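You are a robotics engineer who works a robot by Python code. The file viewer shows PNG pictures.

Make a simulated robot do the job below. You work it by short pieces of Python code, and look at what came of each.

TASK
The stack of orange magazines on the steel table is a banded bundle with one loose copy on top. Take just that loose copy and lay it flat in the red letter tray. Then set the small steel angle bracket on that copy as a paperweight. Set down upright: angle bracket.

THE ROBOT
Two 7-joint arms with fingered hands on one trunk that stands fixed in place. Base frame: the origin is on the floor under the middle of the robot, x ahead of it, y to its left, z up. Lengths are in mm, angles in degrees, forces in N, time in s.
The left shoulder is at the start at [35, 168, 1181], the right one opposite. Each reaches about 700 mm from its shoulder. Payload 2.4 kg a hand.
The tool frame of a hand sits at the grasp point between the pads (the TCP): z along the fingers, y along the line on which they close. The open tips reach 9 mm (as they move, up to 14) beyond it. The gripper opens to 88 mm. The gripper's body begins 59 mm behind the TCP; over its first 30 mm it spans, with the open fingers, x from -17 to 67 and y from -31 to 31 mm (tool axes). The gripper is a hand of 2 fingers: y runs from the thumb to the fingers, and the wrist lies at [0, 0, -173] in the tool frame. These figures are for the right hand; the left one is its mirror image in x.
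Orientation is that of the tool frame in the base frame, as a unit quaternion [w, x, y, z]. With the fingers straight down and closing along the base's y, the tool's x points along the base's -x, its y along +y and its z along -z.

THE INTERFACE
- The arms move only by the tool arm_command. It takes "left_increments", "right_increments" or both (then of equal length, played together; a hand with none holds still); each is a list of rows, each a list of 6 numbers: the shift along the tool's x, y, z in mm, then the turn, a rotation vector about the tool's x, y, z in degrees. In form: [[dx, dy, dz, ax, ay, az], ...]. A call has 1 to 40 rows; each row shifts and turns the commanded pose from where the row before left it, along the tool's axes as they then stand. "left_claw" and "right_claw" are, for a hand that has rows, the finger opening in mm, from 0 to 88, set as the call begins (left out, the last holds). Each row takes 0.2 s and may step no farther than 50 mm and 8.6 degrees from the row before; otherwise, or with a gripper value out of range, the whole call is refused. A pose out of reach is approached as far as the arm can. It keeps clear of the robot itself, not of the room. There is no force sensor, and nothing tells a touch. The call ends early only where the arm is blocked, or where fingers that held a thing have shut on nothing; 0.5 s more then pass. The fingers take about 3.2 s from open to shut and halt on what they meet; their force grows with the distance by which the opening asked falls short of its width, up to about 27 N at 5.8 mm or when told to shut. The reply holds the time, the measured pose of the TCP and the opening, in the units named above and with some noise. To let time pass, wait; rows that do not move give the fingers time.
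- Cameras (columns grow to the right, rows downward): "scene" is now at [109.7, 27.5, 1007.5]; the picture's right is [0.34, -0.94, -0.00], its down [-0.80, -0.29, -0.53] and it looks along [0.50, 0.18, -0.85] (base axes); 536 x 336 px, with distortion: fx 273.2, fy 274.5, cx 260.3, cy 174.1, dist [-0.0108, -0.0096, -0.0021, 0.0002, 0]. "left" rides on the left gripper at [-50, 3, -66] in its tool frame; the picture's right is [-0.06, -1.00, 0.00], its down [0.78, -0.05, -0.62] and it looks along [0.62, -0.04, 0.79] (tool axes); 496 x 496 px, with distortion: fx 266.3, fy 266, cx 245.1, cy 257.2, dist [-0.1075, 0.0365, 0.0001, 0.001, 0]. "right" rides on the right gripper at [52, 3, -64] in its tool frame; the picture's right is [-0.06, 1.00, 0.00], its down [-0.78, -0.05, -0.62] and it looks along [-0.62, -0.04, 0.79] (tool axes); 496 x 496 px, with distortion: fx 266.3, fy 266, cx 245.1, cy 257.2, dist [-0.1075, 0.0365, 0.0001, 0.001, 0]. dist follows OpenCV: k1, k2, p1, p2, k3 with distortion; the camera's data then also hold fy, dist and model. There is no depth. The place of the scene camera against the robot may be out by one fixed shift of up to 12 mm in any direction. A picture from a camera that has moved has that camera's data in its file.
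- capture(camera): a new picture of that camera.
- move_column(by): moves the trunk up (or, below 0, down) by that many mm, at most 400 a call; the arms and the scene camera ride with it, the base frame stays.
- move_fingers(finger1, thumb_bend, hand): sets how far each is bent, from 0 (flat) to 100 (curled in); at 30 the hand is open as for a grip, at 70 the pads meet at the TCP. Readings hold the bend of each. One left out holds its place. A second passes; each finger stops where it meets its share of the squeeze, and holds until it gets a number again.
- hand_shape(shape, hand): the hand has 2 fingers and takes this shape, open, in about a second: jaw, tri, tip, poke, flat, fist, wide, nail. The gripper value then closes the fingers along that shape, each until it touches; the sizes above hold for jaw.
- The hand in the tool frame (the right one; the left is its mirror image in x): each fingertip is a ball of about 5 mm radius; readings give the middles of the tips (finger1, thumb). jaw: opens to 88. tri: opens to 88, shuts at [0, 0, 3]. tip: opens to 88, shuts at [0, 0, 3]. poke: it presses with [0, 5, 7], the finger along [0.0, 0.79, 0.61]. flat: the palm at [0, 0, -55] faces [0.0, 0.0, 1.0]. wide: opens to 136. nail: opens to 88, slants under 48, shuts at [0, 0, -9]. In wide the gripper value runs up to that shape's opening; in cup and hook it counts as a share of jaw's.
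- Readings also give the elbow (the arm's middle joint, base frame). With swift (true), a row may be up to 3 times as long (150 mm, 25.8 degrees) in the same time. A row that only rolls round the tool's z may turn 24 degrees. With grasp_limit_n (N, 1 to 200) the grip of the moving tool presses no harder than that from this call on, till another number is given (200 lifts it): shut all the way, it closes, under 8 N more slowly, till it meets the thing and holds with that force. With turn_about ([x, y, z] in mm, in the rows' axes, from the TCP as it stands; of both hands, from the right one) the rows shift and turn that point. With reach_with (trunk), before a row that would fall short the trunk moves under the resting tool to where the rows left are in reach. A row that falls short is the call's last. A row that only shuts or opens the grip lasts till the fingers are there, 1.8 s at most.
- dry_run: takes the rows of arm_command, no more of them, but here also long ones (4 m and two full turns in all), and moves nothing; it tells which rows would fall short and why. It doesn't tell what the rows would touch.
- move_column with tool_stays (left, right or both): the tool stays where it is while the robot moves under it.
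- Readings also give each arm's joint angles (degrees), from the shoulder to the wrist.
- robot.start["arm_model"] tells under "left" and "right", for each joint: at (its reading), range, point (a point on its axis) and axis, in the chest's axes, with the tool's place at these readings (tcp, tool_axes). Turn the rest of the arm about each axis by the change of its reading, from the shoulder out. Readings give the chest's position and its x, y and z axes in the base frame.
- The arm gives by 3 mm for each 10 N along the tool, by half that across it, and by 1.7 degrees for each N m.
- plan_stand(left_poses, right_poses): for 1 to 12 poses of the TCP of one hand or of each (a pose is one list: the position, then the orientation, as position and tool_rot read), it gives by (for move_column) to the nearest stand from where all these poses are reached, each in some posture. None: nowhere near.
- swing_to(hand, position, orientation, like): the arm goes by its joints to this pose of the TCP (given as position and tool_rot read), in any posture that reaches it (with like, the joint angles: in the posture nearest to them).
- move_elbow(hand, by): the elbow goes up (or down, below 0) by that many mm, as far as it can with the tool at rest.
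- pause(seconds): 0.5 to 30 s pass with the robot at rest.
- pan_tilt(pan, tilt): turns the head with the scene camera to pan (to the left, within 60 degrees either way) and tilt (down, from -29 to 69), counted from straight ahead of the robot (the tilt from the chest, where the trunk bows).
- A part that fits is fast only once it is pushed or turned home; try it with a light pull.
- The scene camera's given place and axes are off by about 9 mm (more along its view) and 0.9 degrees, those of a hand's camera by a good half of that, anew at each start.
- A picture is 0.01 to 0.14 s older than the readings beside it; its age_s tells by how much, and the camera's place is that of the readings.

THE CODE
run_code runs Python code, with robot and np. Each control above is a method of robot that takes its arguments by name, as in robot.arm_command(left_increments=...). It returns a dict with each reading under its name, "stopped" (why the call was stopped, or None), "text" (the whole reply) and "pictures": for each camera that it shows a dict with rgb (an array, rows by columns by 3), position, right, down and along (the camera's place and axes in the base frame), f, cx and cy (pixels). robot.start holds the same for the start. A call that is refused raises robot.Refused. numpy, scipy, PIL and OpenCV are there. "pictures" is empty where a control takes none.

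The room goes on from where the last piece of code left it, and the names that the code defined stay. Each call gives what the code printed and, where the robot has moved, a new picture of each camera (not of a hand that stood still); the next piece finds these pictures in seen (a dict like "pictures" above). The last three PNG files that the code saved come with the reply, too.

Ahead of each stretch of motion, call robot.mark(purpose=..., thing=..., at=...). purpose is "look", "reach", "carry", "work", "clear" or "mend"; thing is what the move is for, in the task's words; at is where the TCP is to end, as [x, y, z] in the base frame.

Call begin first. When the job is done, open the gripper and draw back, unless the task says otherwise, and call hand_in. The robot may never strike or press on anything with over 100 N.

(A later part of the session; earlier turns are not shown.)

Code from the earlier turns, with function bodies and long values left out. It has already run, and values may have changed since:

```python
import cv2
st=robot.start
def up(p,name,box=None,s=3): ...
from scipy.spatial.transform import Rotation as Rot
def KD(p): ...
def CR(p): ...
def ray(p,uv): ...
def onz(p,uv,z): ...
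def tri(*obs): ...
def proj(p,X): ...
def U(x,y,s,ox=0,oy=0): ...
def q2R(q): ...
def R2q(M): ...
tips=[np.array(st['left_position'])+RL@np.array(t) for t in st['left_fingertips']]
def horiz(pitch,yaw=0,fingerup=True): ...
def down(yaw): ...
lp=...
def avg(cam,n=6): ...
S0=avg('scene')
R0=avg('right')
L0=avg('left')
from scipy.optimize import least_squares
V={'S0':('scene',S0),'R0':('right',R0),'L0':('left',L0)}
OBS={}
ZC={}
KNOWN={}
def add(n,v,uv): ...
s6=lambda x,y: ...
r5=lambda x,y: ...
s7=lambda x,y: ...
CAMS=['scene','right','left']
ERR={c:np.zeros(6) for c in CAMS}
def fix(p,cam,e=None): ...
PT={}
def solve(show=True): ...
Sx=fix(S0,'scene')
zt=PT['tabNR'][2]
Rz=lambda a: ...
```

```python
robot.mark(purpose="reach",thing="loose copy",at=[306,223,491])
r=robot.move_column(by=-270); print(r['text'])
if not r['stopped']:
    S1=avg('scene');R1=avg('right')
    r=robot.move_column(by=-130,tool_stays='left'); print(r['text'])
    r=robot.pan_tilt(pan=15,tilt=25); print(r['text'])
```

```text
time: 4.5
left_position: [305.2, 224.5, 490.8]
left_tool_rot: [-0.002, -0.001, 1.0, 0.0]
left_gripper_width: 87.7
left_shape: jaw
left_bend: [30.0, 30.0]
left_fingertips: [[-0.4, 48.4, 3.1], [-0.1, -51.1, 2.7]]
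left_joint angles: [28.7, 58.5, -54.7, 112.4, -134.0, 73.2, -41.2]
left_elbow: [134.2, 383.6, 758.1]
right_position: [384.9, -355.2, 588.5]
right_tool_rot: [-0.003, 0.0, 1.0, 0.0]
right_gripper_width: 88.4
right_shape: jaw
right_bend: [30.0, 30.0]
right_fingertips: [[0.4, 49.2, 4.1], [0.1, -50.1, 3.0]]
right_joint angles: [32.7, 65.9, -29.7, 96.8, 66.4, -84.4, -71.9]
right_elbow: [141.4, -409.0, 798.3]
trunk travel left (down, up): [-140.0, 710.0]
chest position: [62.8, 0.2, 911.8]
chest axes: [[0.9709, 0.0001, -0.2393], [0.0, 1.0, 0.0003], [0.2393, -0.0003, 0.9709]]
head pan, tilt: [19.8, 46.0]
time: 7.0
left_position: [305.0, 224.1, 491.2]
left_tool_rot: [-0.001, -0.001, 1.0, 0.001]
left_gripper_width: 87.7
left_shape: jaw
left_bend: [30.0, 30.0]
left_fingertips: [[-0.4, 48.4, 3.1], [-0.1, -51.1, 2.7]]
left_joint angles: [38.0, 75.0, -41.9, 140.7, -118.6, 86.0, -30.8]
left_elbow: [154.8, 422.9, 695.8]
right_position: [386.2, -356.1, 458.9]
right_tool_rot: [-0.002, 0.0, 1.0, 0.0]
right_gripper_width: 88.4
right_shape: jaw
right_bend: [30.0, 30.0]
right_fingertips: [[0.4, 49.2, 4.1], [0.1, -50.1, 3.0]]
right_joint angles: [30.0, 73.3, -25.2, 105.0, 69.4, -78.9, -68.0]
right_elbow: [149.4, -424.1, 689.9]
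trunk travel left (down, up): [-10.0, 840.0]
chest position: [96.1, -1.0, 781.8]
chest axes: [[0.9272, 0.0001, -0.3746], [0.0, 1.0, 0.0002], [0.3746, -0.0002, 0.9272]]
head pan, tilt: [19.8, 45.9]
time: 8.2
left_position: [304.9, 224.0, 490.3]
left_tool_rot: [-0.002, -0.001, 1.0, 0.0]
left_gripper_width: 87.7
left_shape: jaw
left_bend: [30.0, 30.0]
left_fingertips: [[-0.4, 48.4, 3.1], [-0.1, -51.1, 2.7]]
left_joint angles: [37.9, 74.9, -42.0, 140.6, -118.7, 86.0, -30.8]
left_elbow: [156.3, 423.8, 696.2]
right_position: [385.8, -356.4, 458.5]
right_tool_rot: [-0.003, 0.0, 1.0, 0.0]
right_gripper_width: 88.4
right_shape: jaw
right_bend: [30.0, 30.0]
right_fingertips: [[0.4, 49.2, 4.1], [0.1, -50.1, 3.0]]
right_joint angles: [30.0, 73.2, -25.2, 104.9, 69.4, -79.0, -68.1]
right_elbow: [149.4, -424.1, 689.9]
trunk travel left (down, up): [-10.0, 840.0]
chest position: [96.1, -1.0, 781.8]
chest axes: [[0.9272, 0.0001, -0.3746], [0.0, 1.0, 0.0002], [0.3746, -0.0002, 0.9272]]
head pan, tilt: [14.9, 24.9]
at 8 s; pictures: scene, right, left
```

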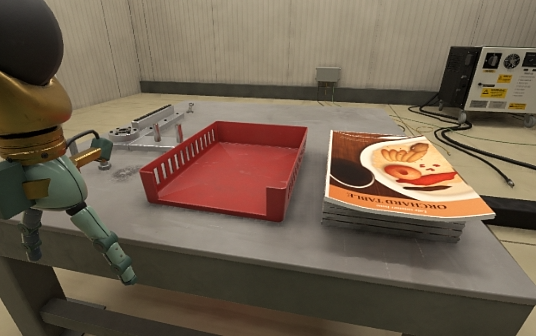

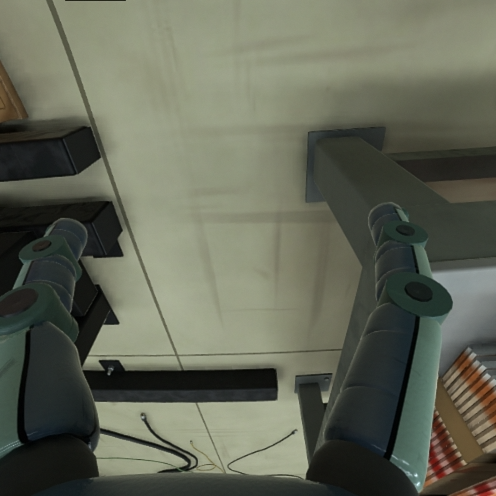

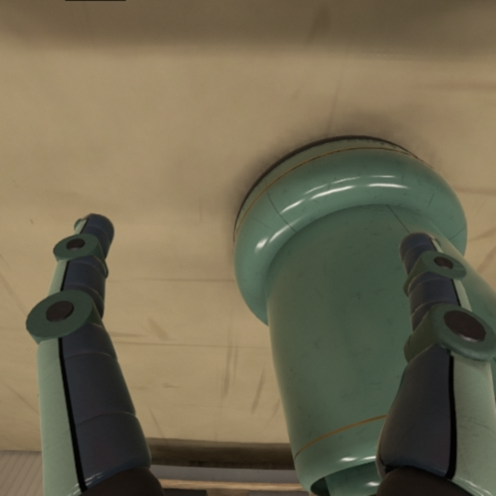

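```python
S2=avg('scene');R2=avg('right');r2=r
print({k:v for k,v in S2.items() if k!='rgb'})
up(S2,'a.png',box=(310,115,510,255),s=7)
up(S2,'b.png',box=(130,110,320,230),s=7)
up(S1,'c.png',s=3)
```

```text
{'position': array([160.8,  29.3, 671.6]), 'right': array([ 0.3, -1. , -0. ]), 'down': array([-0.4, -0.1, -0.9]), 'along': array([ 0.9,  0.2, -0.4]), 'f': 273.2, 'cx': 260.3, 'cy': 174.1, 'fy': 274.5, 'dist': array([-0., -0., -0.,  0.,  0.]), 'model': 'radial', 'age_s': 0.02}
at 8 s; pictures: a.png, b.png, c.png
```

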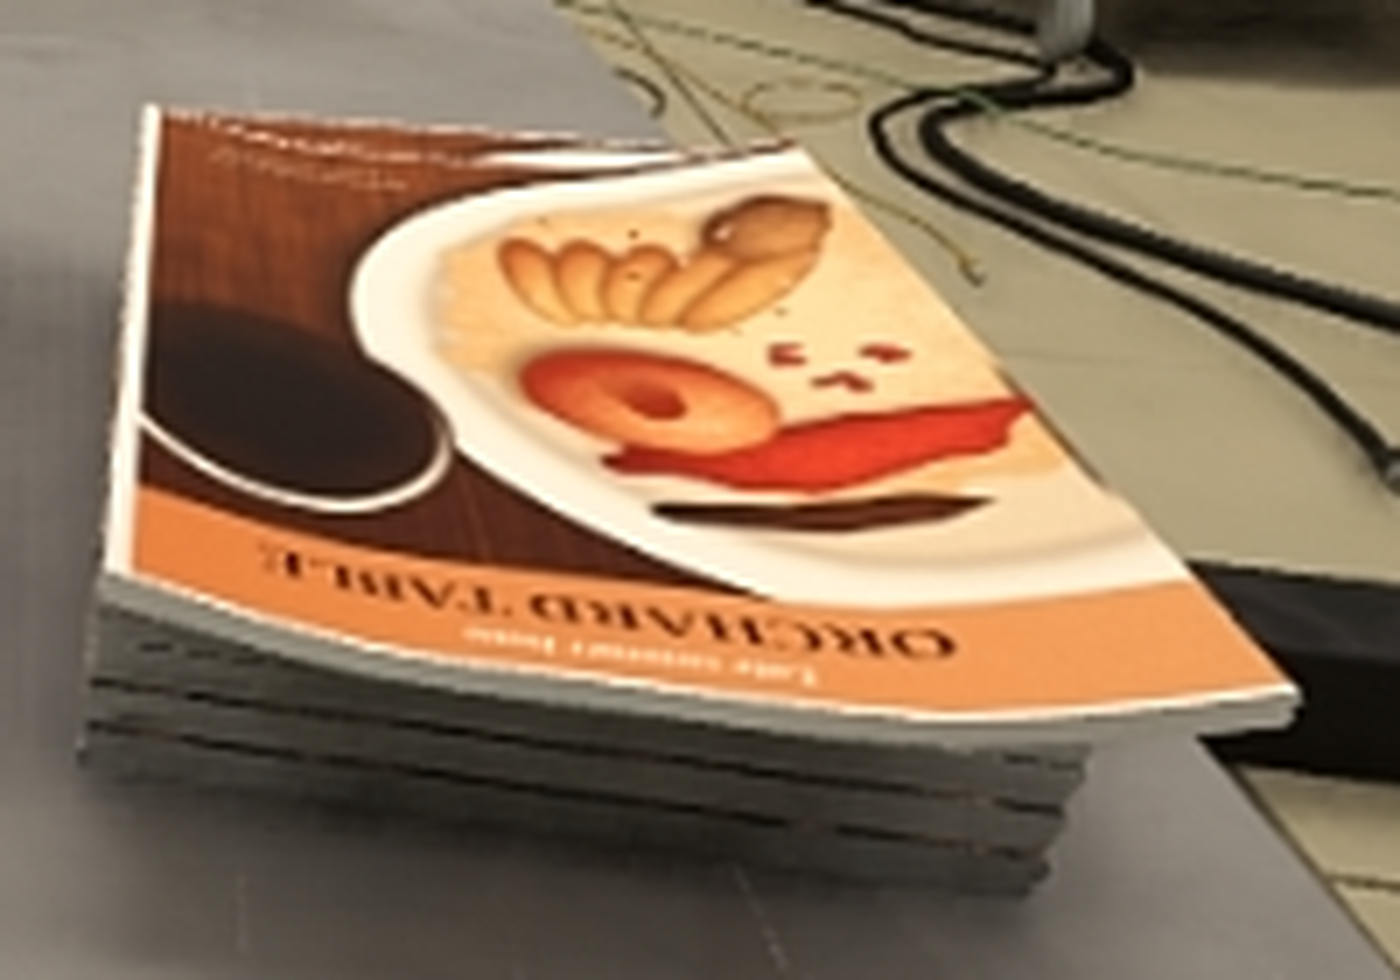

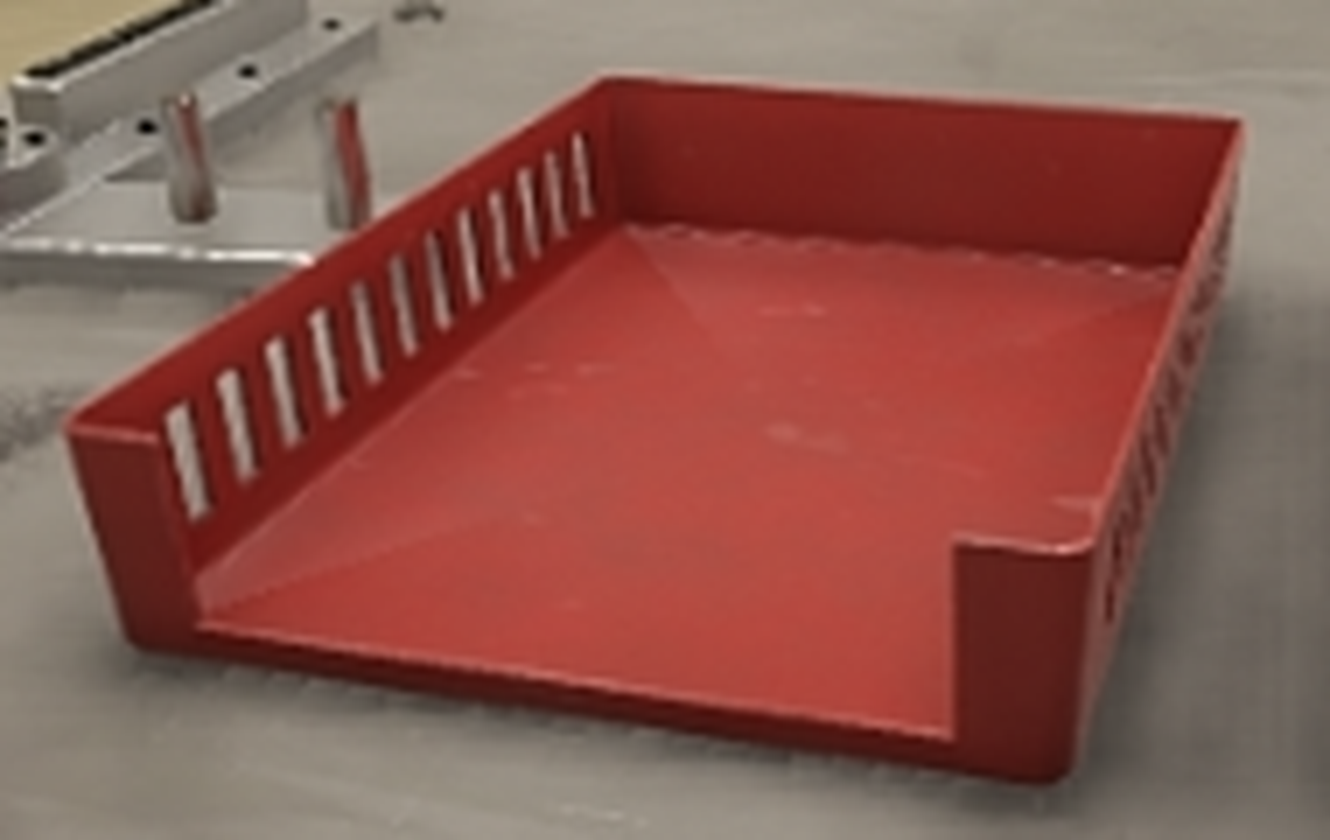

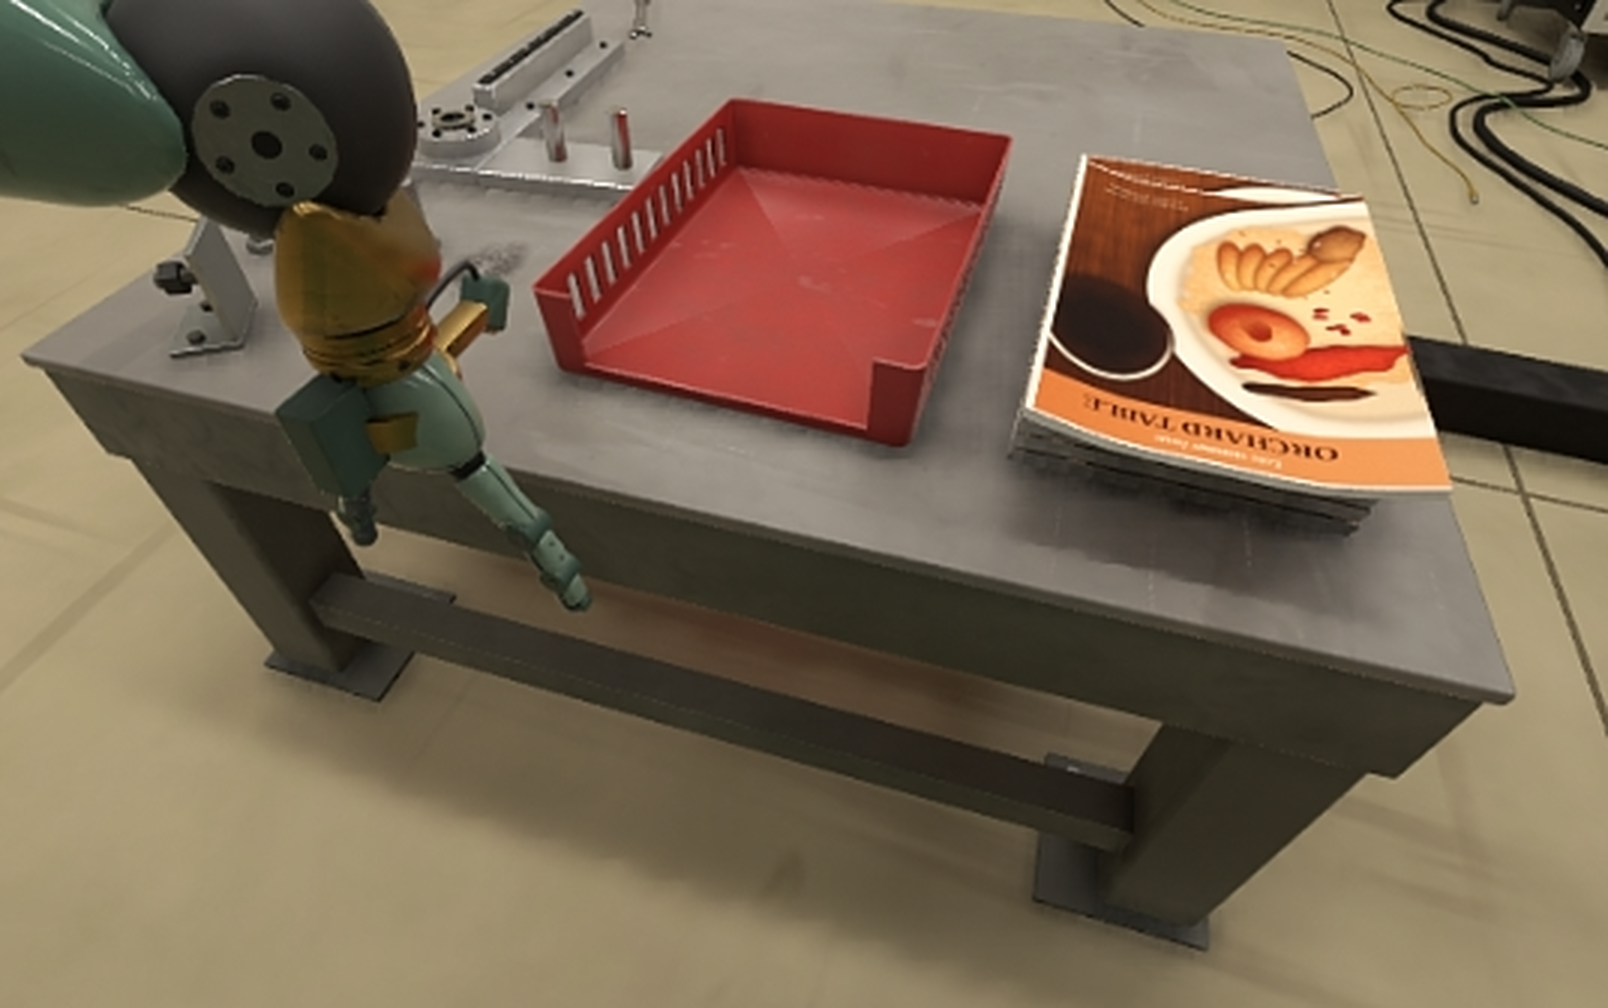

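```python
up(S1,'a.png',box=(0,55,110,135),s=11)
up(S2,'b.png',box=(0,120,160,300),s=7)
up(R1,'c.png',box=(250,80,496,440),s=4)
```

```text
at 8 s; pictures: a.png, b.png, c.png
```

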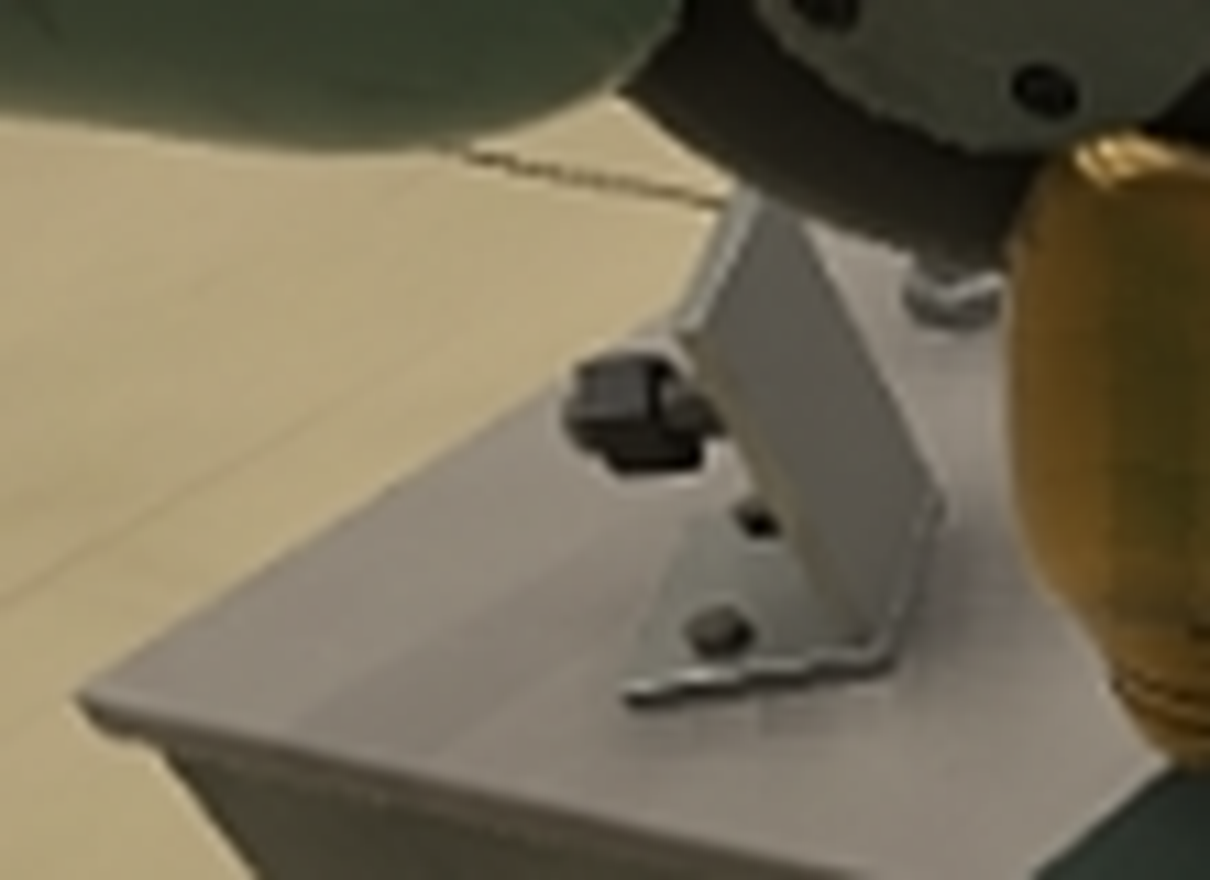

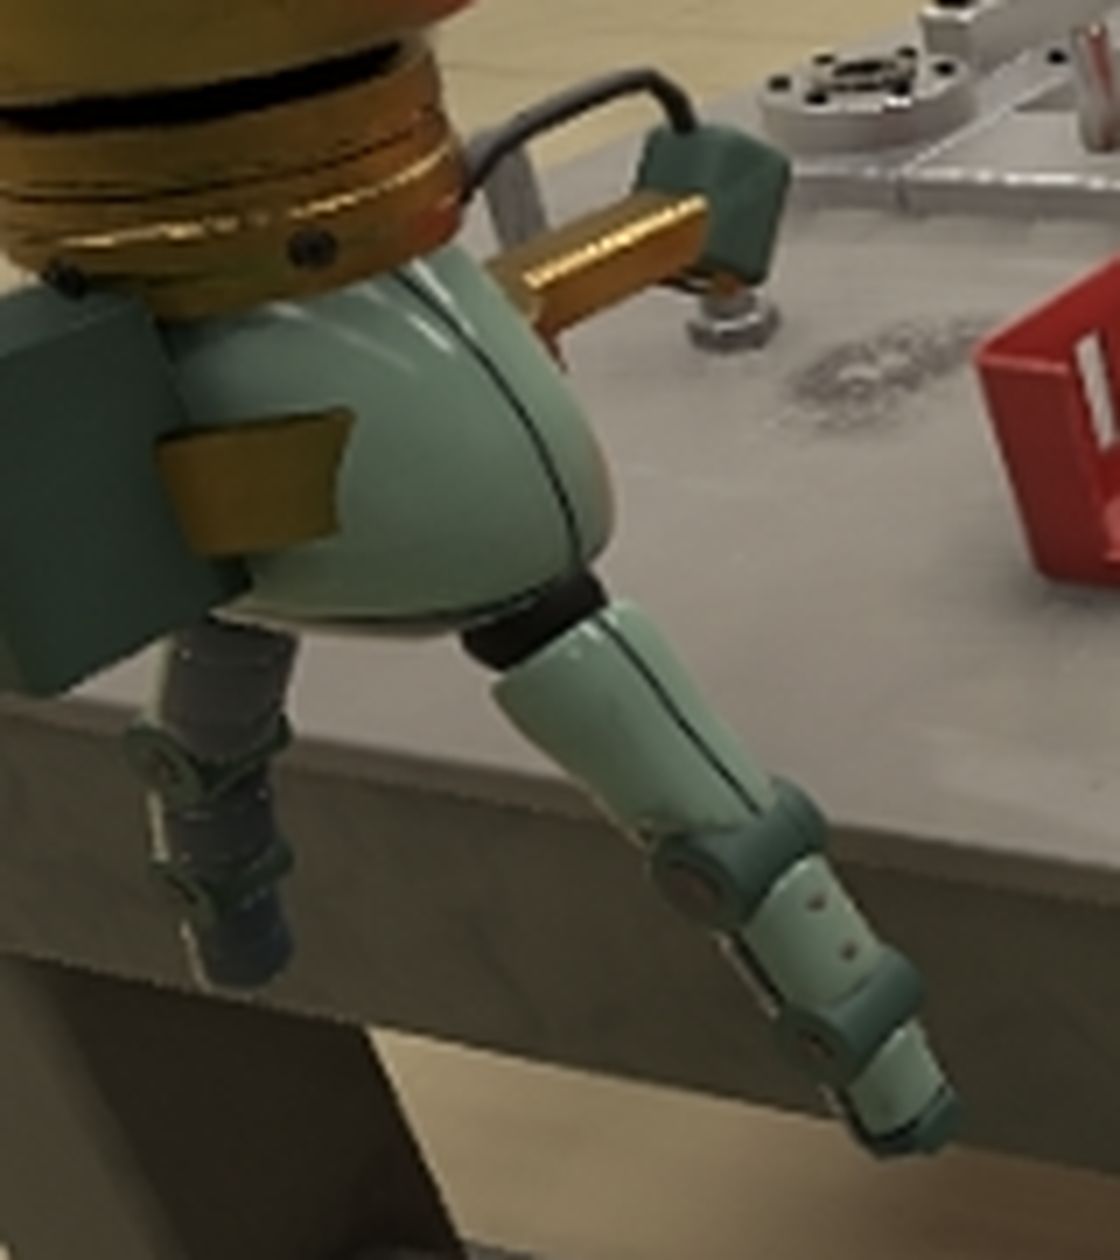

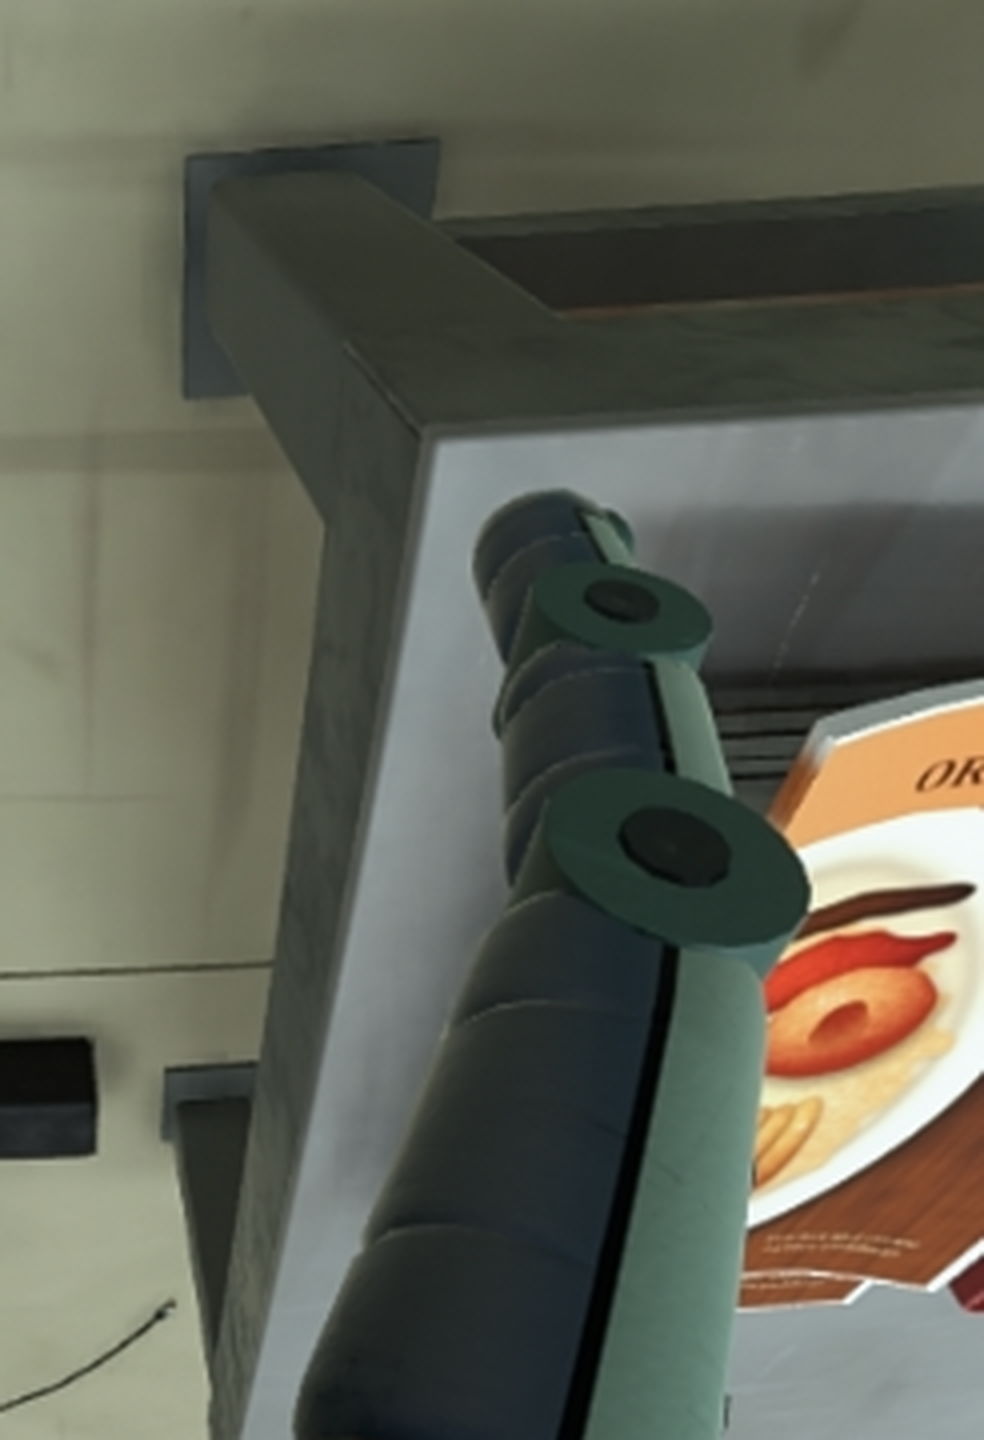

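```python
V.update(S1=('scene',S1),S2=('scene',S2),R1=('right',R1))
SH=np.zeros(3)
def fix(p,cam,e=None,sh=None):
    e=ERR[cam] if e is None else e; sh=SH if sh is None else sh
    M=CR(p);u,_,vt=np.linalg.svd(M);M=u@vt
    q=dict(p);q['position']=np.array(p['position'])+M@e[:3]+(sh if cam=='scene' else 0);M2=M@Rot.from_rotvec(np.radians(e[3:])).as_matrix()
    q['right'],q['down'],q['along']=M2.T;return q
def solve(show=True):
    global SH
    names=[n for n in OBS if len(OBS[n])>1 or n in KNOWN or n in ZC]
    x0=[ERR[c] for c in CAMS]+[SH]
    for n in names:
        o=[(fix(V[v][1],V[v][0]),uv) for v,uv in OBS[n].items()]
        x0.append(KNOWN[n][0] if n in KNOWN else tri(*o)[0] if len(o)>1 else onz(*o[0],ZC[n][0]))
    def res(x,det=False):
        e={c:x[6*i:6*i+6] for i,c in enumerate(CAMS)};r=[];d={}
        r+=list(e['scene']/[5,5,9,.6,.6,.6])+list(x[18:21]/6)
        for c in CAMS[1:]: r+=list(e[c]/[2.5,2.5,4,.3,.3,.3])
        F={v:fix(p,c,e[c],x[18:21]) for v,(c,p) in V.items()}
        X=x[21:].reshape(-1,3)
        for v in V:
            idx=[i for i,n in enumerate(names) if v in OBS[n]]
            if not idx: continue
            rr=proj(F[v],X[idx])-np.array([OBS[names[i]][v] for i in idx]);r+=list(rr.ravel()/.6)
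            for i,q in zip(idx,rr): d.setdefault(names[i],{})[v]=round(float(np.linalg.norm(q)),1)
        for i,n in enumerate(names):
            if n in ZC: r.append((X[i,2]-ZC[n][0])/ZC[n][1])
            if n in KNOWN: r+=list((X[i]-KNOWN[n][0])/KNOWN[n][1])
        return d if det else np.array(r)
    s=least_squares(res,np.concatenate(x0),loss='soft_l1',f_scale=2,x_scale='jac',max_nfev=40)
    for i,c in enumerate(CAMS): ERR[c]=s.x[6*i:6*i+6];print(c,np.round(ERR[c],2).tolist())
    SH=s.x[18:21];print(SH)
    d=res(s.x,True);sd=np.sqrt(np.diag(np.linalg.inv(s.jac.T@s.jac)))[21:].reshape(-1,3)
    for i,n in enumerate(names):
        PT[n]=s.x[21+3*i:24+3*i]
        if show is True or (show and n in show): print(n,PT[n],'sd',sd[i],d[n])
def tipsof(r,h='left'): return [np.array(r[h+'_position'])+q2R(r[h+'_tool_rot'])@np.array(t) for t in r[h+'_fingertips']]
a7=lambda x,y:U(x,y,7,310,115); b7=lambda x,y:U(x,y,7,130,110); t7=lambda x,y:U(x,y,7,190,30)
for n,a in dict(NL=(104,568),NR=(1299,690),FR=(797,141),bean=(650,510),bean2=(997,501),dot=(886,353),FL=(147,104),hole=(655,400),BNL=(78,766),BNR=(1030,897)).items(): add(n,'S2',a7(*a))
add('FL','S0',s7(357,165));add('hole','S0',s7(593,585))
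for n,a in dict(NL=(1024,406),NR=(1451,487),FR=(1364,196),bean=(1243,386),bean2=(1374,394),dot=(1360,317),tabNR=(1514,692),tabNL=(22,355),fRR=(1208,948),fRL=(1031,899),fLL=(264,664),fLR=(381,699),cross=(1532,499),hole=(1262,331),BNL=(1008,457),BNR=(1352,535),
   openL=(586,365),openR=(867,426),stubL=(569,294),stubR=(872,363),topFL=(730,98),topFR=(1012,136),floorFL=(739,166),topNL=(533,288),topNR=(926,367)).items(): add(n,'S1',U(*a,3))
for n,a,b in [('openL',(199,624),(162,725)),('openR',(951,736),(642,864)),('stubL',(157,437),(138,634)),('stubR',(956,541),(652,783)),('topFL',(603,75),(400,91)),('topFR',(1243,119),(943,208)),('floorFL',(626,228),(415,213)),('topNL',(65,428),(72,618)),('topNR',(1092,547),(732,803))]:
    add(n,'S2',b7(*a));add(n,'S0',t7(*b))
for n,a in dict(fRR=(186,157),fRL=(438,140),tabNR=(433,439),NR=(829,739),bean=(975,887),FL=(936,1291),hole=(840,1021)).items(): add(n,'R1',U(*a,4,250,80))
add('tabNL','S0',U(47,770,6,60,0))
t=tipsof(r2);KNOWN['tipF2']=(t[0],1.5);KNOWN['tipT2']=(t[1],1.5)
add('tipF2','S2',U(243,950,7,0,120));add('tipT2','S2',U(895,1112,7,0,120))
for n,a,b in [('br1',(622,694),(430,710)),('br2',(889,655),(587,680)),('br3',(944,505),(585,552)),('brT1',(686,330),(480,518)),('brh1',(719,631),(479,668)),('brh2',(759,518),(481,574)),('knob',(632,413),(420,540))]:
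    add(n,'S1',U(*a,11,0,55));add(n,'S0',U(*b,9,60,50))
solve()
Sx=fix(S2,'scene')
def onx(p,uv,x):
    o,d=ray(p,uv); return o+d*(x-o[0])/d[0]
xe=(PT['NL'][0]+PT['NR'][0])/2
for a in [(104,568),(104,598),(400,655),(400,688),(600,684),(600,716),(700,696),(700,728),(950,720),(950,752),(1299,690),(1292,724)]: print(a,onx(Sx,a7(*a),xe))
```

```text
scene [2.38, 1.64, 14.95, -0.22, 0.4, 0.27]
right [3.99, 4.06, 1.03, -0.03, 0.25, -0.08]
left [-1.41, 1.85, 0.96, -0.36, -0.48, -0.13]
[-1.4 -5.5 -3.1]
fRR [ 458.7 -237.9    6.9] sd [2.2 2.2 2.7] {'S0': 0.1, 'R0': 0.3, 'L0': 0.3, 'S1': 0.2, 'R1': 0.3}
fRL [454.  -94.3   3.5] sd [2.1 2.  2.6] {'S0': 0.3, 'R0': 0.4, 'L0': 0.2, 'S1': 0.6, 'R1': 0.3}
tabNR [ 457.  -237.2  402. ] sd [1.9 1.9 2. ] {'S0': 0.2, 'R0': 0.1, 'S1': 0.7, 'R1': 0.5}
tab1 [ 721.2 -675.4    5.5] sd [3.7 4.  3.8] {'S0': 0.4, 'R0': 0.5}
bm1 [ 568.  -653.3  100.4] sd [3.9 5.1 7.8] {'S0': 0.2, 'R0': 0.2}
bm2 [ 417.3 -642.4  100. ] sd [3.  4.6 7.2] {'S0': 0.2, 'R0': 0.2}
bm3 [ 478.4 -649.7   88.3] sd [3.3 4.8 7.5] {'S0': 0.1, 'R0': 0.1}
cross [1175.6 -645.7    0.1] sd [4.8 3.9 1. ] {'S0': 0.9, 'R0': 0.8, 'S1': 1.3}
NL [491.9  21.5 483.1] sd [2.2 1.8 1.9] {'S0': 0.9, 'R0': 0.4, 'S1': 0.1, 'S2': 0.2}
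NR [ 491.1 -170.5  487.2] sd [1.9 1.9 1.7] {'S0': 0.5, 'R0': 0.8, 'S1': 0.8, 'S2': 0.2, 'R1': 0.2}
FR [ 796.1 -170.2  488.9] sd [3.1 2.1 2.1] {'S0': 0.9, 'R0': 0.6, 'S1': 0.2, 'S2': 0.4}
BFR [ 851.5 -170.1  469.2] sd [4.7 2.4 3.5] {'S0': 0.4, 'R0': 0.4}
bean [561.3 -87.9 473.4] sd [2.  1.9 1.7] {'S0': 0.4, 'R0': 0.5, 'S1': 0.3, 'S2': 0.4, 'R1': 0.3}
bean2 [ 566.5 -151.1  481.1] sd [2.2 2.  1.8] {'S0': 0.5, 'R0': 0.5, 'S1': 0.6, 'S2': 0.6}
dot [ 642.  -152.6  481.6] sd [2.4 2.  1.9] {'S0': 0.2, 'R0': 0.1, 'S1': 0.1, 'S2': 0.1}
tipF0 [305.7 271.9 758.4] sd [1.1 1.2 1.2] {'S0': 0.0}
tipT0 [305.5 169.7 757.2] sd [1.2 1.4 1.5] {'S0': 0.4}
fLL [422.2 712.6   7. ] sd [2.5 3.8 3.6] {'S0': 0.3, 'L0': 0.4, 'S1': 0.3}
fLR [428.  567.4   7.7] sd [2.4 3.  3.5] {'S0': 0.2, 'L0': 0.2, 'S1': 0.5}
FL [803.4  21.2 484.2] sd [3.2 2.1 2. ] {'S0': 0.6, 'S2': 0.1, 'R1': 0.4}
hole [619.8 -99.6 474.1] sd [2.3 1.9 1.8] {'S0': 0.7, 'S1': 0.6, 'S2': 0.3, 'R1': 0.0}
BNL [558.1  21.6 392.9] sd [13.5  1.9 10.2] {'S1': 0.1, 'S2': 0.1}
BNR [ 551.2 -176.   397.8] sd [10.4  5.7  8. ] {'S1': 0.3, 'S2': 0.2}
tabNL [421.2 709.8 401.8] sd [3.3 7.  4.5] {'S0': 0.3, 'S1': 0.2}
openL [530.2 304.  415.7] sd [4.1 3.4 3.6] {'S0': 0.1, 'S1': 0.3, 'S2': 0.2}
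openR [529.8 108.8 415.6] sd [4.5 2.1 3.8] {'S0': 0.1, 'S1': 0.4, 'S2': 0.3}
stubL [528.6 304.6 468.7] sd [3.6 3.1 2.9] {'S0': 0.1, 'S1': 0.2, 'S2': 0.2}
stubR [526.1 107.7 466.9] sd [4.  2.  3.1] {'S0': 0.2, 'S1': 0.7, 'S2': 0.4}
topFL [864.4 330.7 471.3] sd [6.5 3.5 3.3] {'S0': 0.2, 'S1': 0.1, 'S2': 0.1}
topFR [867.3  79.9 469.7] sd [6.4 2.1 3.2] {'S0': 0.0, 'S1': 0.1, 'S2': 0.1}
floorFL [865.7 325.6 409.4] sd [7.4 3.8 4.2] {'S0': 0.1, 'S1': 0.5, 'S2': 0.4}
topNL [528.8 330.8 467.9] sd [3.5 3.2 2.9] {'S0': 0.2, 'S1': 0.2, 'S2': 0.1}
topNR [524.9  77.8 470.7] sd [3.9 1.9 2.9] {'S0': 0.4, 'S1': 0.3, 'S2': 0.1}
tipF2 [305.2 273.2 488.4] sd [1.  1.4 1.2] {'S2': 0.2}
tipT2 [305.2 172.8 487.6] sd [1.1 1.1 1.2] {'S2': 0.0}
br1 [451.3 592.  410.1] sd [3.7 6.2 4.6] {'S0': 0.2, 'S1': 0.2}
br2 [478.8 553.1 409.7] sd [4.  6.  4.7] {'S0': 0.1, 'S1': 0.1}
br3 [527.8 587.7 407. ] sd [4.6 6.4 4.8] {'S0': 0.1, 'S1': 0.1}
brT1 [476.6 555.2 478.8] sd [3.6 5.4 3.7] {'S0': 0.5, 'S1': 0.4}
brh1 [469.1 583.4 414.5] sd [3.8 6.1 4.5] {'S0': 0.1, 'S1': 0.0}
brh2 [501.7 605.2 415.9] sd [4.1 6.3 4.6] {'S0': 0.1, 'S1': 0.0}
knob [483.8 595.9 450.8] sd [3.7 5.8 3.9] {'S0': 0.1, 'S1': 0.1}
(104, 568) [491.5  21.6 483.6]
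(104, 598) [491.5  21.  477.2]
(400, 655) [491.5 -32.2 472.9]
(400, 688) [491.5 -33.3 466. ]
(600, 684) [491.5 -66.2 472. ]
(600, 716) [491.5 -67.5 465.4]
(700, 696) [491.5 -82.6 472.1]
(700, 728) [491.5 -84.1 465.6]
(950, 720) [ 491.5 -122.2  473.4]
(950, 752) [ 491.5 -123.9  467. ]
(1299, 690) [ 491.5 -171.   486.8]
(1292, 724) [ 491.5 -172.   480.3]
at 8 s; pictures: none, as the robot has not moved
```

```python
def toolray(p,r,uv,h='left'):
    o,d=ray(p,uv);M=q2R(r[h+'_tool_rot']);return M.T@(o-np.array(r[h+'_position'])),M.T@d
def ontoolx(p,r,uv,x):
    o,d=toolray(p,r,uv);return o+d*(x-o[0])/d[0]
for a,x in [((688,886),10),((812,1040),8.5),((160,768),10),((182,892),8.5),((535,615),0)]: print('scene',ontoolx(Sx,r2,U(*a,7,0,120),x))
Lx=fix(L0,'left')
for a,x in [((59,310),-10),((75,243),-8.5),((466,325),-10),((442,262),-8.5),((97,229),0),((419,249),0)]: print('hand',ontoolx(Lx,st,a,x),ontoolx(L0,st,a,x))
from scipy.spatial.transform import Slerp
from scipy.interpolate import PchipInterpolator
from scipy.spatial.transform import RotationSpline
def state():
    rs=[robot.capture(camera='scene') for _ in range(1)]
    return rs[-1]
def pose(r,h='left'): return np.array(r[h+'_position'],float),q2R(r[h+'_tool_rot'])
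def torows(ps):
    rows=[]
    for (p0,M0),(p1,M1) in zip(ps[:-1],ps[1:]):
        rows.append([float(v) for v in list(M0.T@(p1-p0))+list(Rot.from_matrix(M0.T@M1).as_rotvec(degrees=True))])
    return rows
def path(wps,step=25,astep=7):
    P=np.array([w[0] for w in wps],float);Q=Rot.from_matrix(np.array([w[1] for w in wps]))
    d=[max(np.linalg.norm(P[i+1]-P[i])/step,np.degrees((Q[i].inv()*Q[i+1]).magnitude())/astep,1e-3) for i in range(len(P)-1)]
    t=np.r_[0,np.cumsum(d)];fp=PchipInterpolator(t,P)
    rv=(Q[0].inv()*Q).as_rotvec();fr=PchipInterpolator(t,rv)
    n=int(np.ceil(t[-1]))+1
    while True:
        w=np.ones(n)
        if n>2: w[0]=w[-1]=.5
        s=np.r_[0,np.cumsum(w)]/w.sum()*t[-1]
        ps=[(fp(u),(Q[0]*Rot.from_rotvec(fr(u))).as_matrix()) for u in s];rows=torows(ps);a=np.array(rows)
        if np.linalg.norm(a[:,:3],axis=1).max()<49 and np.linalg.norm(a[:,3:],axis=1).max()<8.5: return rows,ps
        n+=1
c=robot.capture(camera='scene');print(c.keys())
cur=pose(r2)
for fu in(True,False):
    w=[cur,([440,-74.5,469],horiz(0,0,fu)),([522,-74.5,469],horiz(0,0,fu)),([530,-74.5,520],horiz(0,0,fu)),([580,205,520],horiz(0,0,fu)),([580,205,445],horiz(8,0,fu)),([545,205,430],horiz(30,0,fu))]
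    w=[(np.array(a,float),b) for a,b in w]
    print(fu,robot.dry_run(left_increments=torows(w))['text'])
```

```text
scene [ 10.  -43.7 -37.4]
scene [  8.5 -52.3 -16.8]
scene [ 10.   30.1 -38.3]
scene [  8.5  39.1 -17.2]
scene [  0.  -22.  -61.1]
hand [-10.   36.6 -36. ] [-10.   36.8 -33.4]
hand [ -8.5  45.6 -13.7] [-8.5 46.2 -9.6]
hand [-10.  -39.9 -35.6] [-10.  -44.5 -33.4]
hand [ -8.5 -48.7 -14. ] [ -8.5 -54.2 -10.3]
hand [ 0.  51.2  5.6] [ 0.  51.6 10.4]
hand [  0.  -55.7   3.6] [  0.  -61.3   8. ]
dict_keys(['stopped', 'text', 'taken', 'pictures'])
True left hand would fall short: row 1, 2, 3, 4, 5, 6 (row 1: joint 3, 5, 6 at its end (1 is at the shoulder); short by 27.0 mm and 11.0 degrees; another posture of the arm reaches the last pose; with reach_with the robot looks for a place from which the rows are in reach)
left fingertips at the last pose, as now bent (base frame): [[573.0, 204.0, 474.0], [524.0, 204.0, 388.0]]
False left hand would fall short: row 1, 2, 3, 4, 6 (row 1: joint 4, 5 at its end (1 is at the shoulder); short by 186.0 mm and 68.0 degrees; another posture of the arm reaches the last pose; with reach_with the robot looks for a place from which the rows are in reach)
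left fingertips at the last pose, as now bent (base frame): [[524.0, 204.0, 389.0], [573.0, 204.0, 475.0]]
at 8 s; pictures: scene
```

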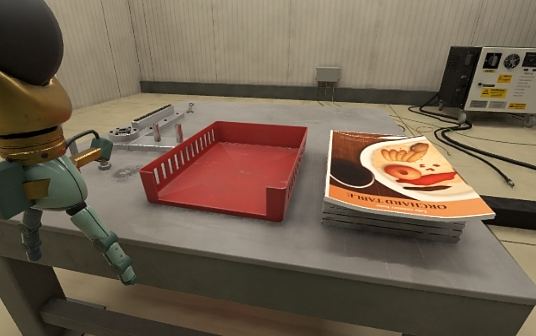

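```python
AM=st['arm_model']
CH=(np.array(r2['chest position']),np.array(r2['chest axes']).T)
def fk(q,h='left',full=False):
    m=AM[h];M=np.eye(3);t=np.zeros(3);pts=[];ax=[]
    for i in range(7):
        a=np.array(m['axis'][i]);a=a/np.linalg.norm(a);p=np.array(m['point'][i])
        pts.append(CH[0]+CH[1]@(M@p+t));ax.append(CH[1]@M@a)
        Ri=cv2.Rodrigues(a*np.radians(q[i]-m['at'][i]))[0]
        t=t+M@(p-Ri@p);M=M@Ri
    P=CH[0]+CH[1]@(M@np.array(m['tcp'])+t);T=CH[1]@M@np.array(m['tool_axes']).T
    return (P,T,np.array(pts),np.array(ax)) if full else (P,T)
q_now=np.array(r2['left_joint angles']);print(fk(q_now,full=True)[:3])
def ik(P,T,q0,h='left',it=60):
    lo,hi=np.array(AM[h]['range']).T;q=np.array(q0,float)
    for _ in range(it):
        p,M,pts,ax=fk(q,h,True)
        e=np.r_[np.array(P)-p,200*Rot.from_matrix(T@M.T).as_rotvec()]
        if np.linalg.norm(e)<.3: break
        J=np.r_[np.cross(ax,p-pts).T,200*ax.T]
        dq=np.degrees(J.T@np.linalg.solve(J@J.T+100*np.eye(6),e));dq*=min(1,20/np.abs(dq).max())
        q=np.clip(q+dq,lo,hi)
    return q,np.linalg.norm(e)
rng=np.random.default_rng(0)
def sols(P,T,h='left',n=60):
    lo,hi=np.array(AM[h]['range']).T;out=[]
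    for _ in range(n):
        q,e=ik(P,T,rng.uniform(lo,hi),h)
        if e<1 and all(np.abs(q-o).max()>12 for o in out): out.append(q)
    return sorted(out,key=lambda q:(q[5]>0,q[1]))
for fu in(True,False):
  for P,pt in(([440,-74.5,469],0),([522,-74.5,469],0),([580,205,440],10)):
    print(fu,P)
    for q in sols(P,horiz(pt,0,fu)): print('   ',q,fk(q,full=True)[2][3])
```

```text
(array([303.4, 222.7, 492.8]), array([[-1., -0., -0.],
       [-0.,  1., -0.],
       [ 0., -0., -1.]]), array([[111.8, 103.1, 775.7],
       [111.7, 167.2, 775.7],
       [117.6, 245.5, 755.4],
       [155.8, 423.4, 696.6],
       [216.8, 368.3, 677.8],
       [303.6, 222.8, 665.9],
       [303.5, 222.8, 610.9]]))
True [440, -74.5, 469]
    [   4.4  -21.9  -28.9   85.3 -133.9  -30.3  108.8] [ 61.2  54.  533.9]
    [  16.8   -6.9  -48.5   85.2 -101.   -48.8   94. ] [106.4 114.4 509.2]
    [  71.2   -0.3 -118.7   85.2  -36.  -104.6  115.4] [308.3 141.8 589.7]
    [  61.4    3.8 -106.1   85.2  -49.3  -96.8  106.9] [278.9 158.6 561.6]
    [ 49.8   5.6 -91.4  85.2 -62.4 -86.4  99.8] [238.4 166.1 535.3]
    [  5.1 -20.9 -30.   85.2  48.7  31.3 -72.8] [ 63.   57.9 531.7]
    [ 11.  -12.7 -40.   85.2  67.5  40.4 -82.4] [ 83.7  90.4 516.5]
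    [ 19.2  -4.8 -51.9  85.2  82.9  52.2 -86.7] [116.5 122.8 507.6]
    [ 34.5   3.3 -72.1  85.2 101.8  70.8 -85.8] [179.6 156.8 512.8]
True [522, -74.5, 469]
    [  92.8  -16.8 -147.    70.3    3.   -95.3  143.8] [344.8  74.8 670.9]
    [  26.5  -16.5  -33.3   70.4 -109.7  -37.   100.6] [155.2  75.7 523.5]
    [ 45.3  -1.1 -67.8  70.3 -73.1 -63.   99.8] [228.5 136.6 532.2]
    [  69.1    0.5 -104.7   70.4  -41.4  -84.8  114.2] [305.8 143.  587. ]
    [ 56.7   1.6 -85.6  70.4 -57.9 -74.5 105.4] [268.4 147.5 554.5]
    [ 33.8  -8.3 -48.3  70.4  88.6  48.6 -82.6] [184.4 108.  520.6]
    [ 42.4  -2.4 -63.1  70.4 102.9  59.7 -81.2] [217.7 131.4 528. ]
    [  69.1    0.5 -104.7   70.3  138.6   84.8  -65.8] [305.7 143.  586.9]
True [580, 205, 440]
    [ 38.1 -23.   42.2  82.1  58.1 -34.  -92.4] [202.9  78.5 535.5]
    [  94.1  -23.   137.8   82.1   23.2  -73.4 -144.3] [349.5  78.6 678.5]
    [ 26.8   3.9   3.3  82.1  30.6  -8.2 -27.5] [162.3 187.  509.4]
    [26.7  7.  -0.5 82.1 10.6 -7.  -3.6] [161.9 199.7 510.6]
    [ 36.3  32.7 -38.4  82.1 -59.7 -26.9 101.1] [191.6 299.  551.8]
    [  94.1   34.5 -137.7   82.1  -33.3  -67.2  149.3] [327.8 305.1 685.3]
    [ 44.3  39.  -54.2  82.1 -57.7 -35.2 110.9] [212.3 319.9 574.6]
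    [  29.8  -10.2   21.3   82.1 -121.1   20.1  106.3] [174.4 129.  514. ]
    [  26.8    2.6    4.9   82.2 -143.3    9.   144.9] [162.6 181.5 509.1]
    [  26.7    6.2    0.4   82.1 -164.     7.2  170.1] [161.9 196.7 510.2]
    [  26.9   10.4   -4.8   82.1  164.     7.2 -152.9] [162.3 213.9 512.8]
    [  98.3   29.9 -147.    82.1  151.4   70.4  -25. ] [341.4 289.1 696.6]
    [  85.5   40.2 -121.6   82.1  140.1   61.5  -39.3] [304.  323.8 664.5]
    [ 49.9  41.5 -63.9  82.2 124.3  39.6 -64.3] [225.2 328.  588.3]
    [ 57.5  43.6 -76.4  82.1 127.1  44.9 -58.8] [242.  334.2 605.4]
False [440, -74.5, 469]
    [   3.7  -23.   -27.5   85.2 -137.4  -29.3  -68.9] [ 59.1  49.8 536.3]
    [  80.8   -7.1 -131.8   85.2  -19.6 -110.4  -52.9] [329.9 113.7 622.8]
    [ 20.9  -3.6 -54.2  85.2 -94.7 -54.4 -87. ] [123.2 128.  507. ]
    [  66.9    1.8 -113.1   85.2  -42.2 -101.3  -68.7] [296.  150.6 576.6]
    [ 32.1   2.5 -69.   85.2 -80.9 -68.  -86.4] [169.6 153.2 510.6]
    [  57.4    4.7 -101.    85.2  -54.   -93.4  -75.9] [265.5 162.6 551.7]
    [  3.8 -23.  -27.6  85.2  42.6  29.3 111.1] [ 59.2  49.8 536.3]
    [ 11.  -12.8 -39.9  85.2  67.4  40.3  97.6] [ 83.4  90.2 516.6]
    [ 19.4  -4.7 -52.1  85.2  83.2  52.4  93.2] [117.1 123.3 507.6]
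    [ 41.7   5.  -81.2  85.2 109.2  78.4  96.4] [207.9 163.8 521.5]
    [ 51.6   5.5 -93.7  85.2 119.5  88.1 100.8] [245.1 165.6 538.9]
False [522, -74.5, 469]
    [  22.7  -23.   -23.4   70.3 -126.3  -29.9  -72.5] [140.8  51.5 531.5]
    [  92.8  -16.8 -147.    70.3    2.9  -95.3  -36.2] [344.8  74.8 670.8]
    [ 32.1  -9.8 -45.1  70.3 -94.9 -46.1 -82.3] [177.7 101.8 520.3]
    [  79.6   -4.  -121.7   70.3  -25.   -91.6  -55.4] [330.9 124.9 620.6]
    [ 44.3  -1.5 -66.2  70.4 -74.4 -61.9 -80.6] [224.9 135.  530.7]
    [ 53.    1.2 -79.9  70.4 -62.8 -71.  -76.6] [255.9 145.6 546.4]
    [ 64.7   1.4 -97.9  70.3 -47.5 -81.4 -69.2] [293.3 146.4 574.5]
    [ 24.9 -18.9 -29.7  70.4  64.8  34.3 102.5] [149.2  66.9 525.9]
    [ 45.9  -0.9 -68.8  70.3 107.8  63.7 100.1] [230.8 137.5 533.2]
    [ 65.8   1.2 -99.6  70.3 134.   82.3 111.6] [296.4 145.7 577.5]
False [580, 205, 440]
    [ 98.3 -18.  147.   82.1  17.5 -75.8  29. ] [360.8  98.1 691.9]
    [ 26.7   6.5   0.1  82.1  14.3  -7.  172. ] [161.9 197.7 510.3]
    [  26.7    8.3   -2.1   82.1    0.6   -6.8 -172. ] [161.9 205.  511.3]
    [  98.3   29.9 -147.    82.1  -28.6  -70.4  -25. ] [341.4 289.  696.6]
    [ 36.7  33.2 -39.3  82.1 -59.7 -27.4 -78.2] [192.8 300.5 553.1]
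    [  89.2   38.2 -128.2   82.1  -37.4  -63.8  -36. ] [313.7 317.3 673. ]
    [  77.    43.1 -107.3   82.1  -44.7  -56.4  -45.8] [283.7 332.8 645.9]
    [ 56.8  43.4 -75.3  82.1 -53.3 -44.4 -59.2] [240.5 333.7 603.8]
    [ 66.6  44.3 -90.9  82.1 -49.4 -50.4 -52.7] [261.4 336.3 624.4]
    [  94.7  -22.5  138.9   82.1 -157.5   73.8 -145.1] [351.   80.6 680.2]
    [  35.6  -20.3   37.    82.1 -121.    30.8  -88.6] [194.9  88.8 529.1]
    [  28.7   -6.9   16.7   82.1 -123.    16.8  -67.3] [169.9 142.7 511.4]
    [  26.9    2.4    5.1   82.1 -142.2    9.1  -36.5] [162.7 180.7 509.1]
    [  26.7    5.7    1.    82.1 -160.5    7.3  -14.2] [161.8 194.5 510. ]
    [ 26.9  11.1  -5.6  82.1 159.6   7.4  32.3] [162.5 216.4 513.3]
    [ 29.1  20.8 -18.4  82.1 125.7  14.4  78.5] [169.7 254.9 525.1]
    [ 40.2  36.3 -46.6  82.2 121.2  31.4 106.4] [202.1 311.2 563.7]
    [  82.4   41.5 -116.3   82.1  138.2   59.6  138.2] [296.4 327.8 657.5]
at 8 s; pictures: none, as the robot has not moved
```

```python
for fu,ql in((False,[55,5,-98,85,-56,-91,-77]),(True,[55,5,-98,85,-56,-91,103])):
    qg,e=ik([450,-74.5,469],horiz(0,0,fu),ql);print(fu,qg,e)
    w=[]
    for s in np.linspace(0,1,11):
        P,T,pts,_=fk(q_now+(qg-q_now)*s,full=True);w.append((P,T))
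        if not fu: print(round(s,1),P,np.round(T[:,2],2).tolist(),pts[3],pts[5])
    w[0]=cur
    w+=[(np.array(a,float),b) for a,b in [([522,-74.5,469],horiz(0,0,fu)),([530,-74.5,540],horiz(0,0,fu)),([580,205,540],horiz(0,0,fu)),([580,205,445],horiz(8,0,fu)),([545,205,440],horiz(30,0,fu))]]
    print(robot.dry_run(left_increments=torows(w))['text'])
```

```text
False [ 56.    4.9 -97.5  83.8 -55.7 -90.  -76.6] 0.15571477986920546
0.0 [303.4 222.7 492.8] [-0.0, -0.0, -1.0] [155.8 423.4 696.6] [303.6 222.8 665.9]
0.1 [314.7 146.6 474.9] [-0.0, -0.37, -0.93] [166.4 410.1 666.7] [315.4 210.4 635.8]
0.2 [330.2  76.5 476.7] [0.03, -0.66, -0.75] [178.  392.7 639.3] [324.4 191.5 605.9]
0.3 [351.3  18.9 489.7] [0.12, -0.85, -0.51] [190.4 371.8 615. ] [330.  166.6 577.4]
0.4 [377.2 -23.7 504.5] [0.26, -0.93, -0.27] [203.  347.7 594.1] [332.  136.6 551.4]
0.5 [404.9 -52.6 513.8] [0.43, -0.9, -0.09] [215.4 320.8 576.9] [330.3 102.9 528.7]
0.6 [430.4 -70.4 513.8] [0.61, -0.79, 0.02] [227.3 291.7 563.6] [325.   66.8 509.7]
0.7 [449.7 -80.  505. ] [0.77, -0.63, 0.06] [238.2 260.8 554.1] [316.4  29.9 494.4]
0.8 [459.9 -83.2 491.1] [0.9, -0.44, 0.05] [247.8 228.8 548.6] [304.9  -6.7 482.8]
0.9 [460.  -81.  477.4] [0.97, -0.23, 0.02] [255.6 196.  546.9] [291.5 -41.7 474.5]
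1.0 [450.  -74.4 469.1] [1.0, 0.0, -0.0] [261.4 163.1 548.9] [276.9 -74.4 469.1]
left hand would fall short: row 7, 8, 9, 10, 11, 12, 13, 14, 15 (row 7: the arm would meet the robot's body; short by 6.0 mm and 3.0 degrees; another posture of the arm reaches the last pose; with reach_with the robot looks for a place from which the rows are in reach)
left fingertips at the last pose, as now bent (base frame): [[524.0, 204.0, 398.0], [573.0, 204.0, 484.0]]
True [ 56.    4.9 -97.5  83.8 -55.7 -90.  103.4] 0.15462046200912694
left hand would fall short: row 10 (row 10: the arm would meet the robot's body; short by 12.0 mm and 15.0 degrees; another posture of the arm reaches the last pose; with reach_with the robot looks for a place from which the rows are in reach)
left fingertips at the last pose, as now bent (base frame): [[573.0, 204.0, 484.0], [524.0, 204.0, 398.0]]
at 8 s; pictures: scene
```

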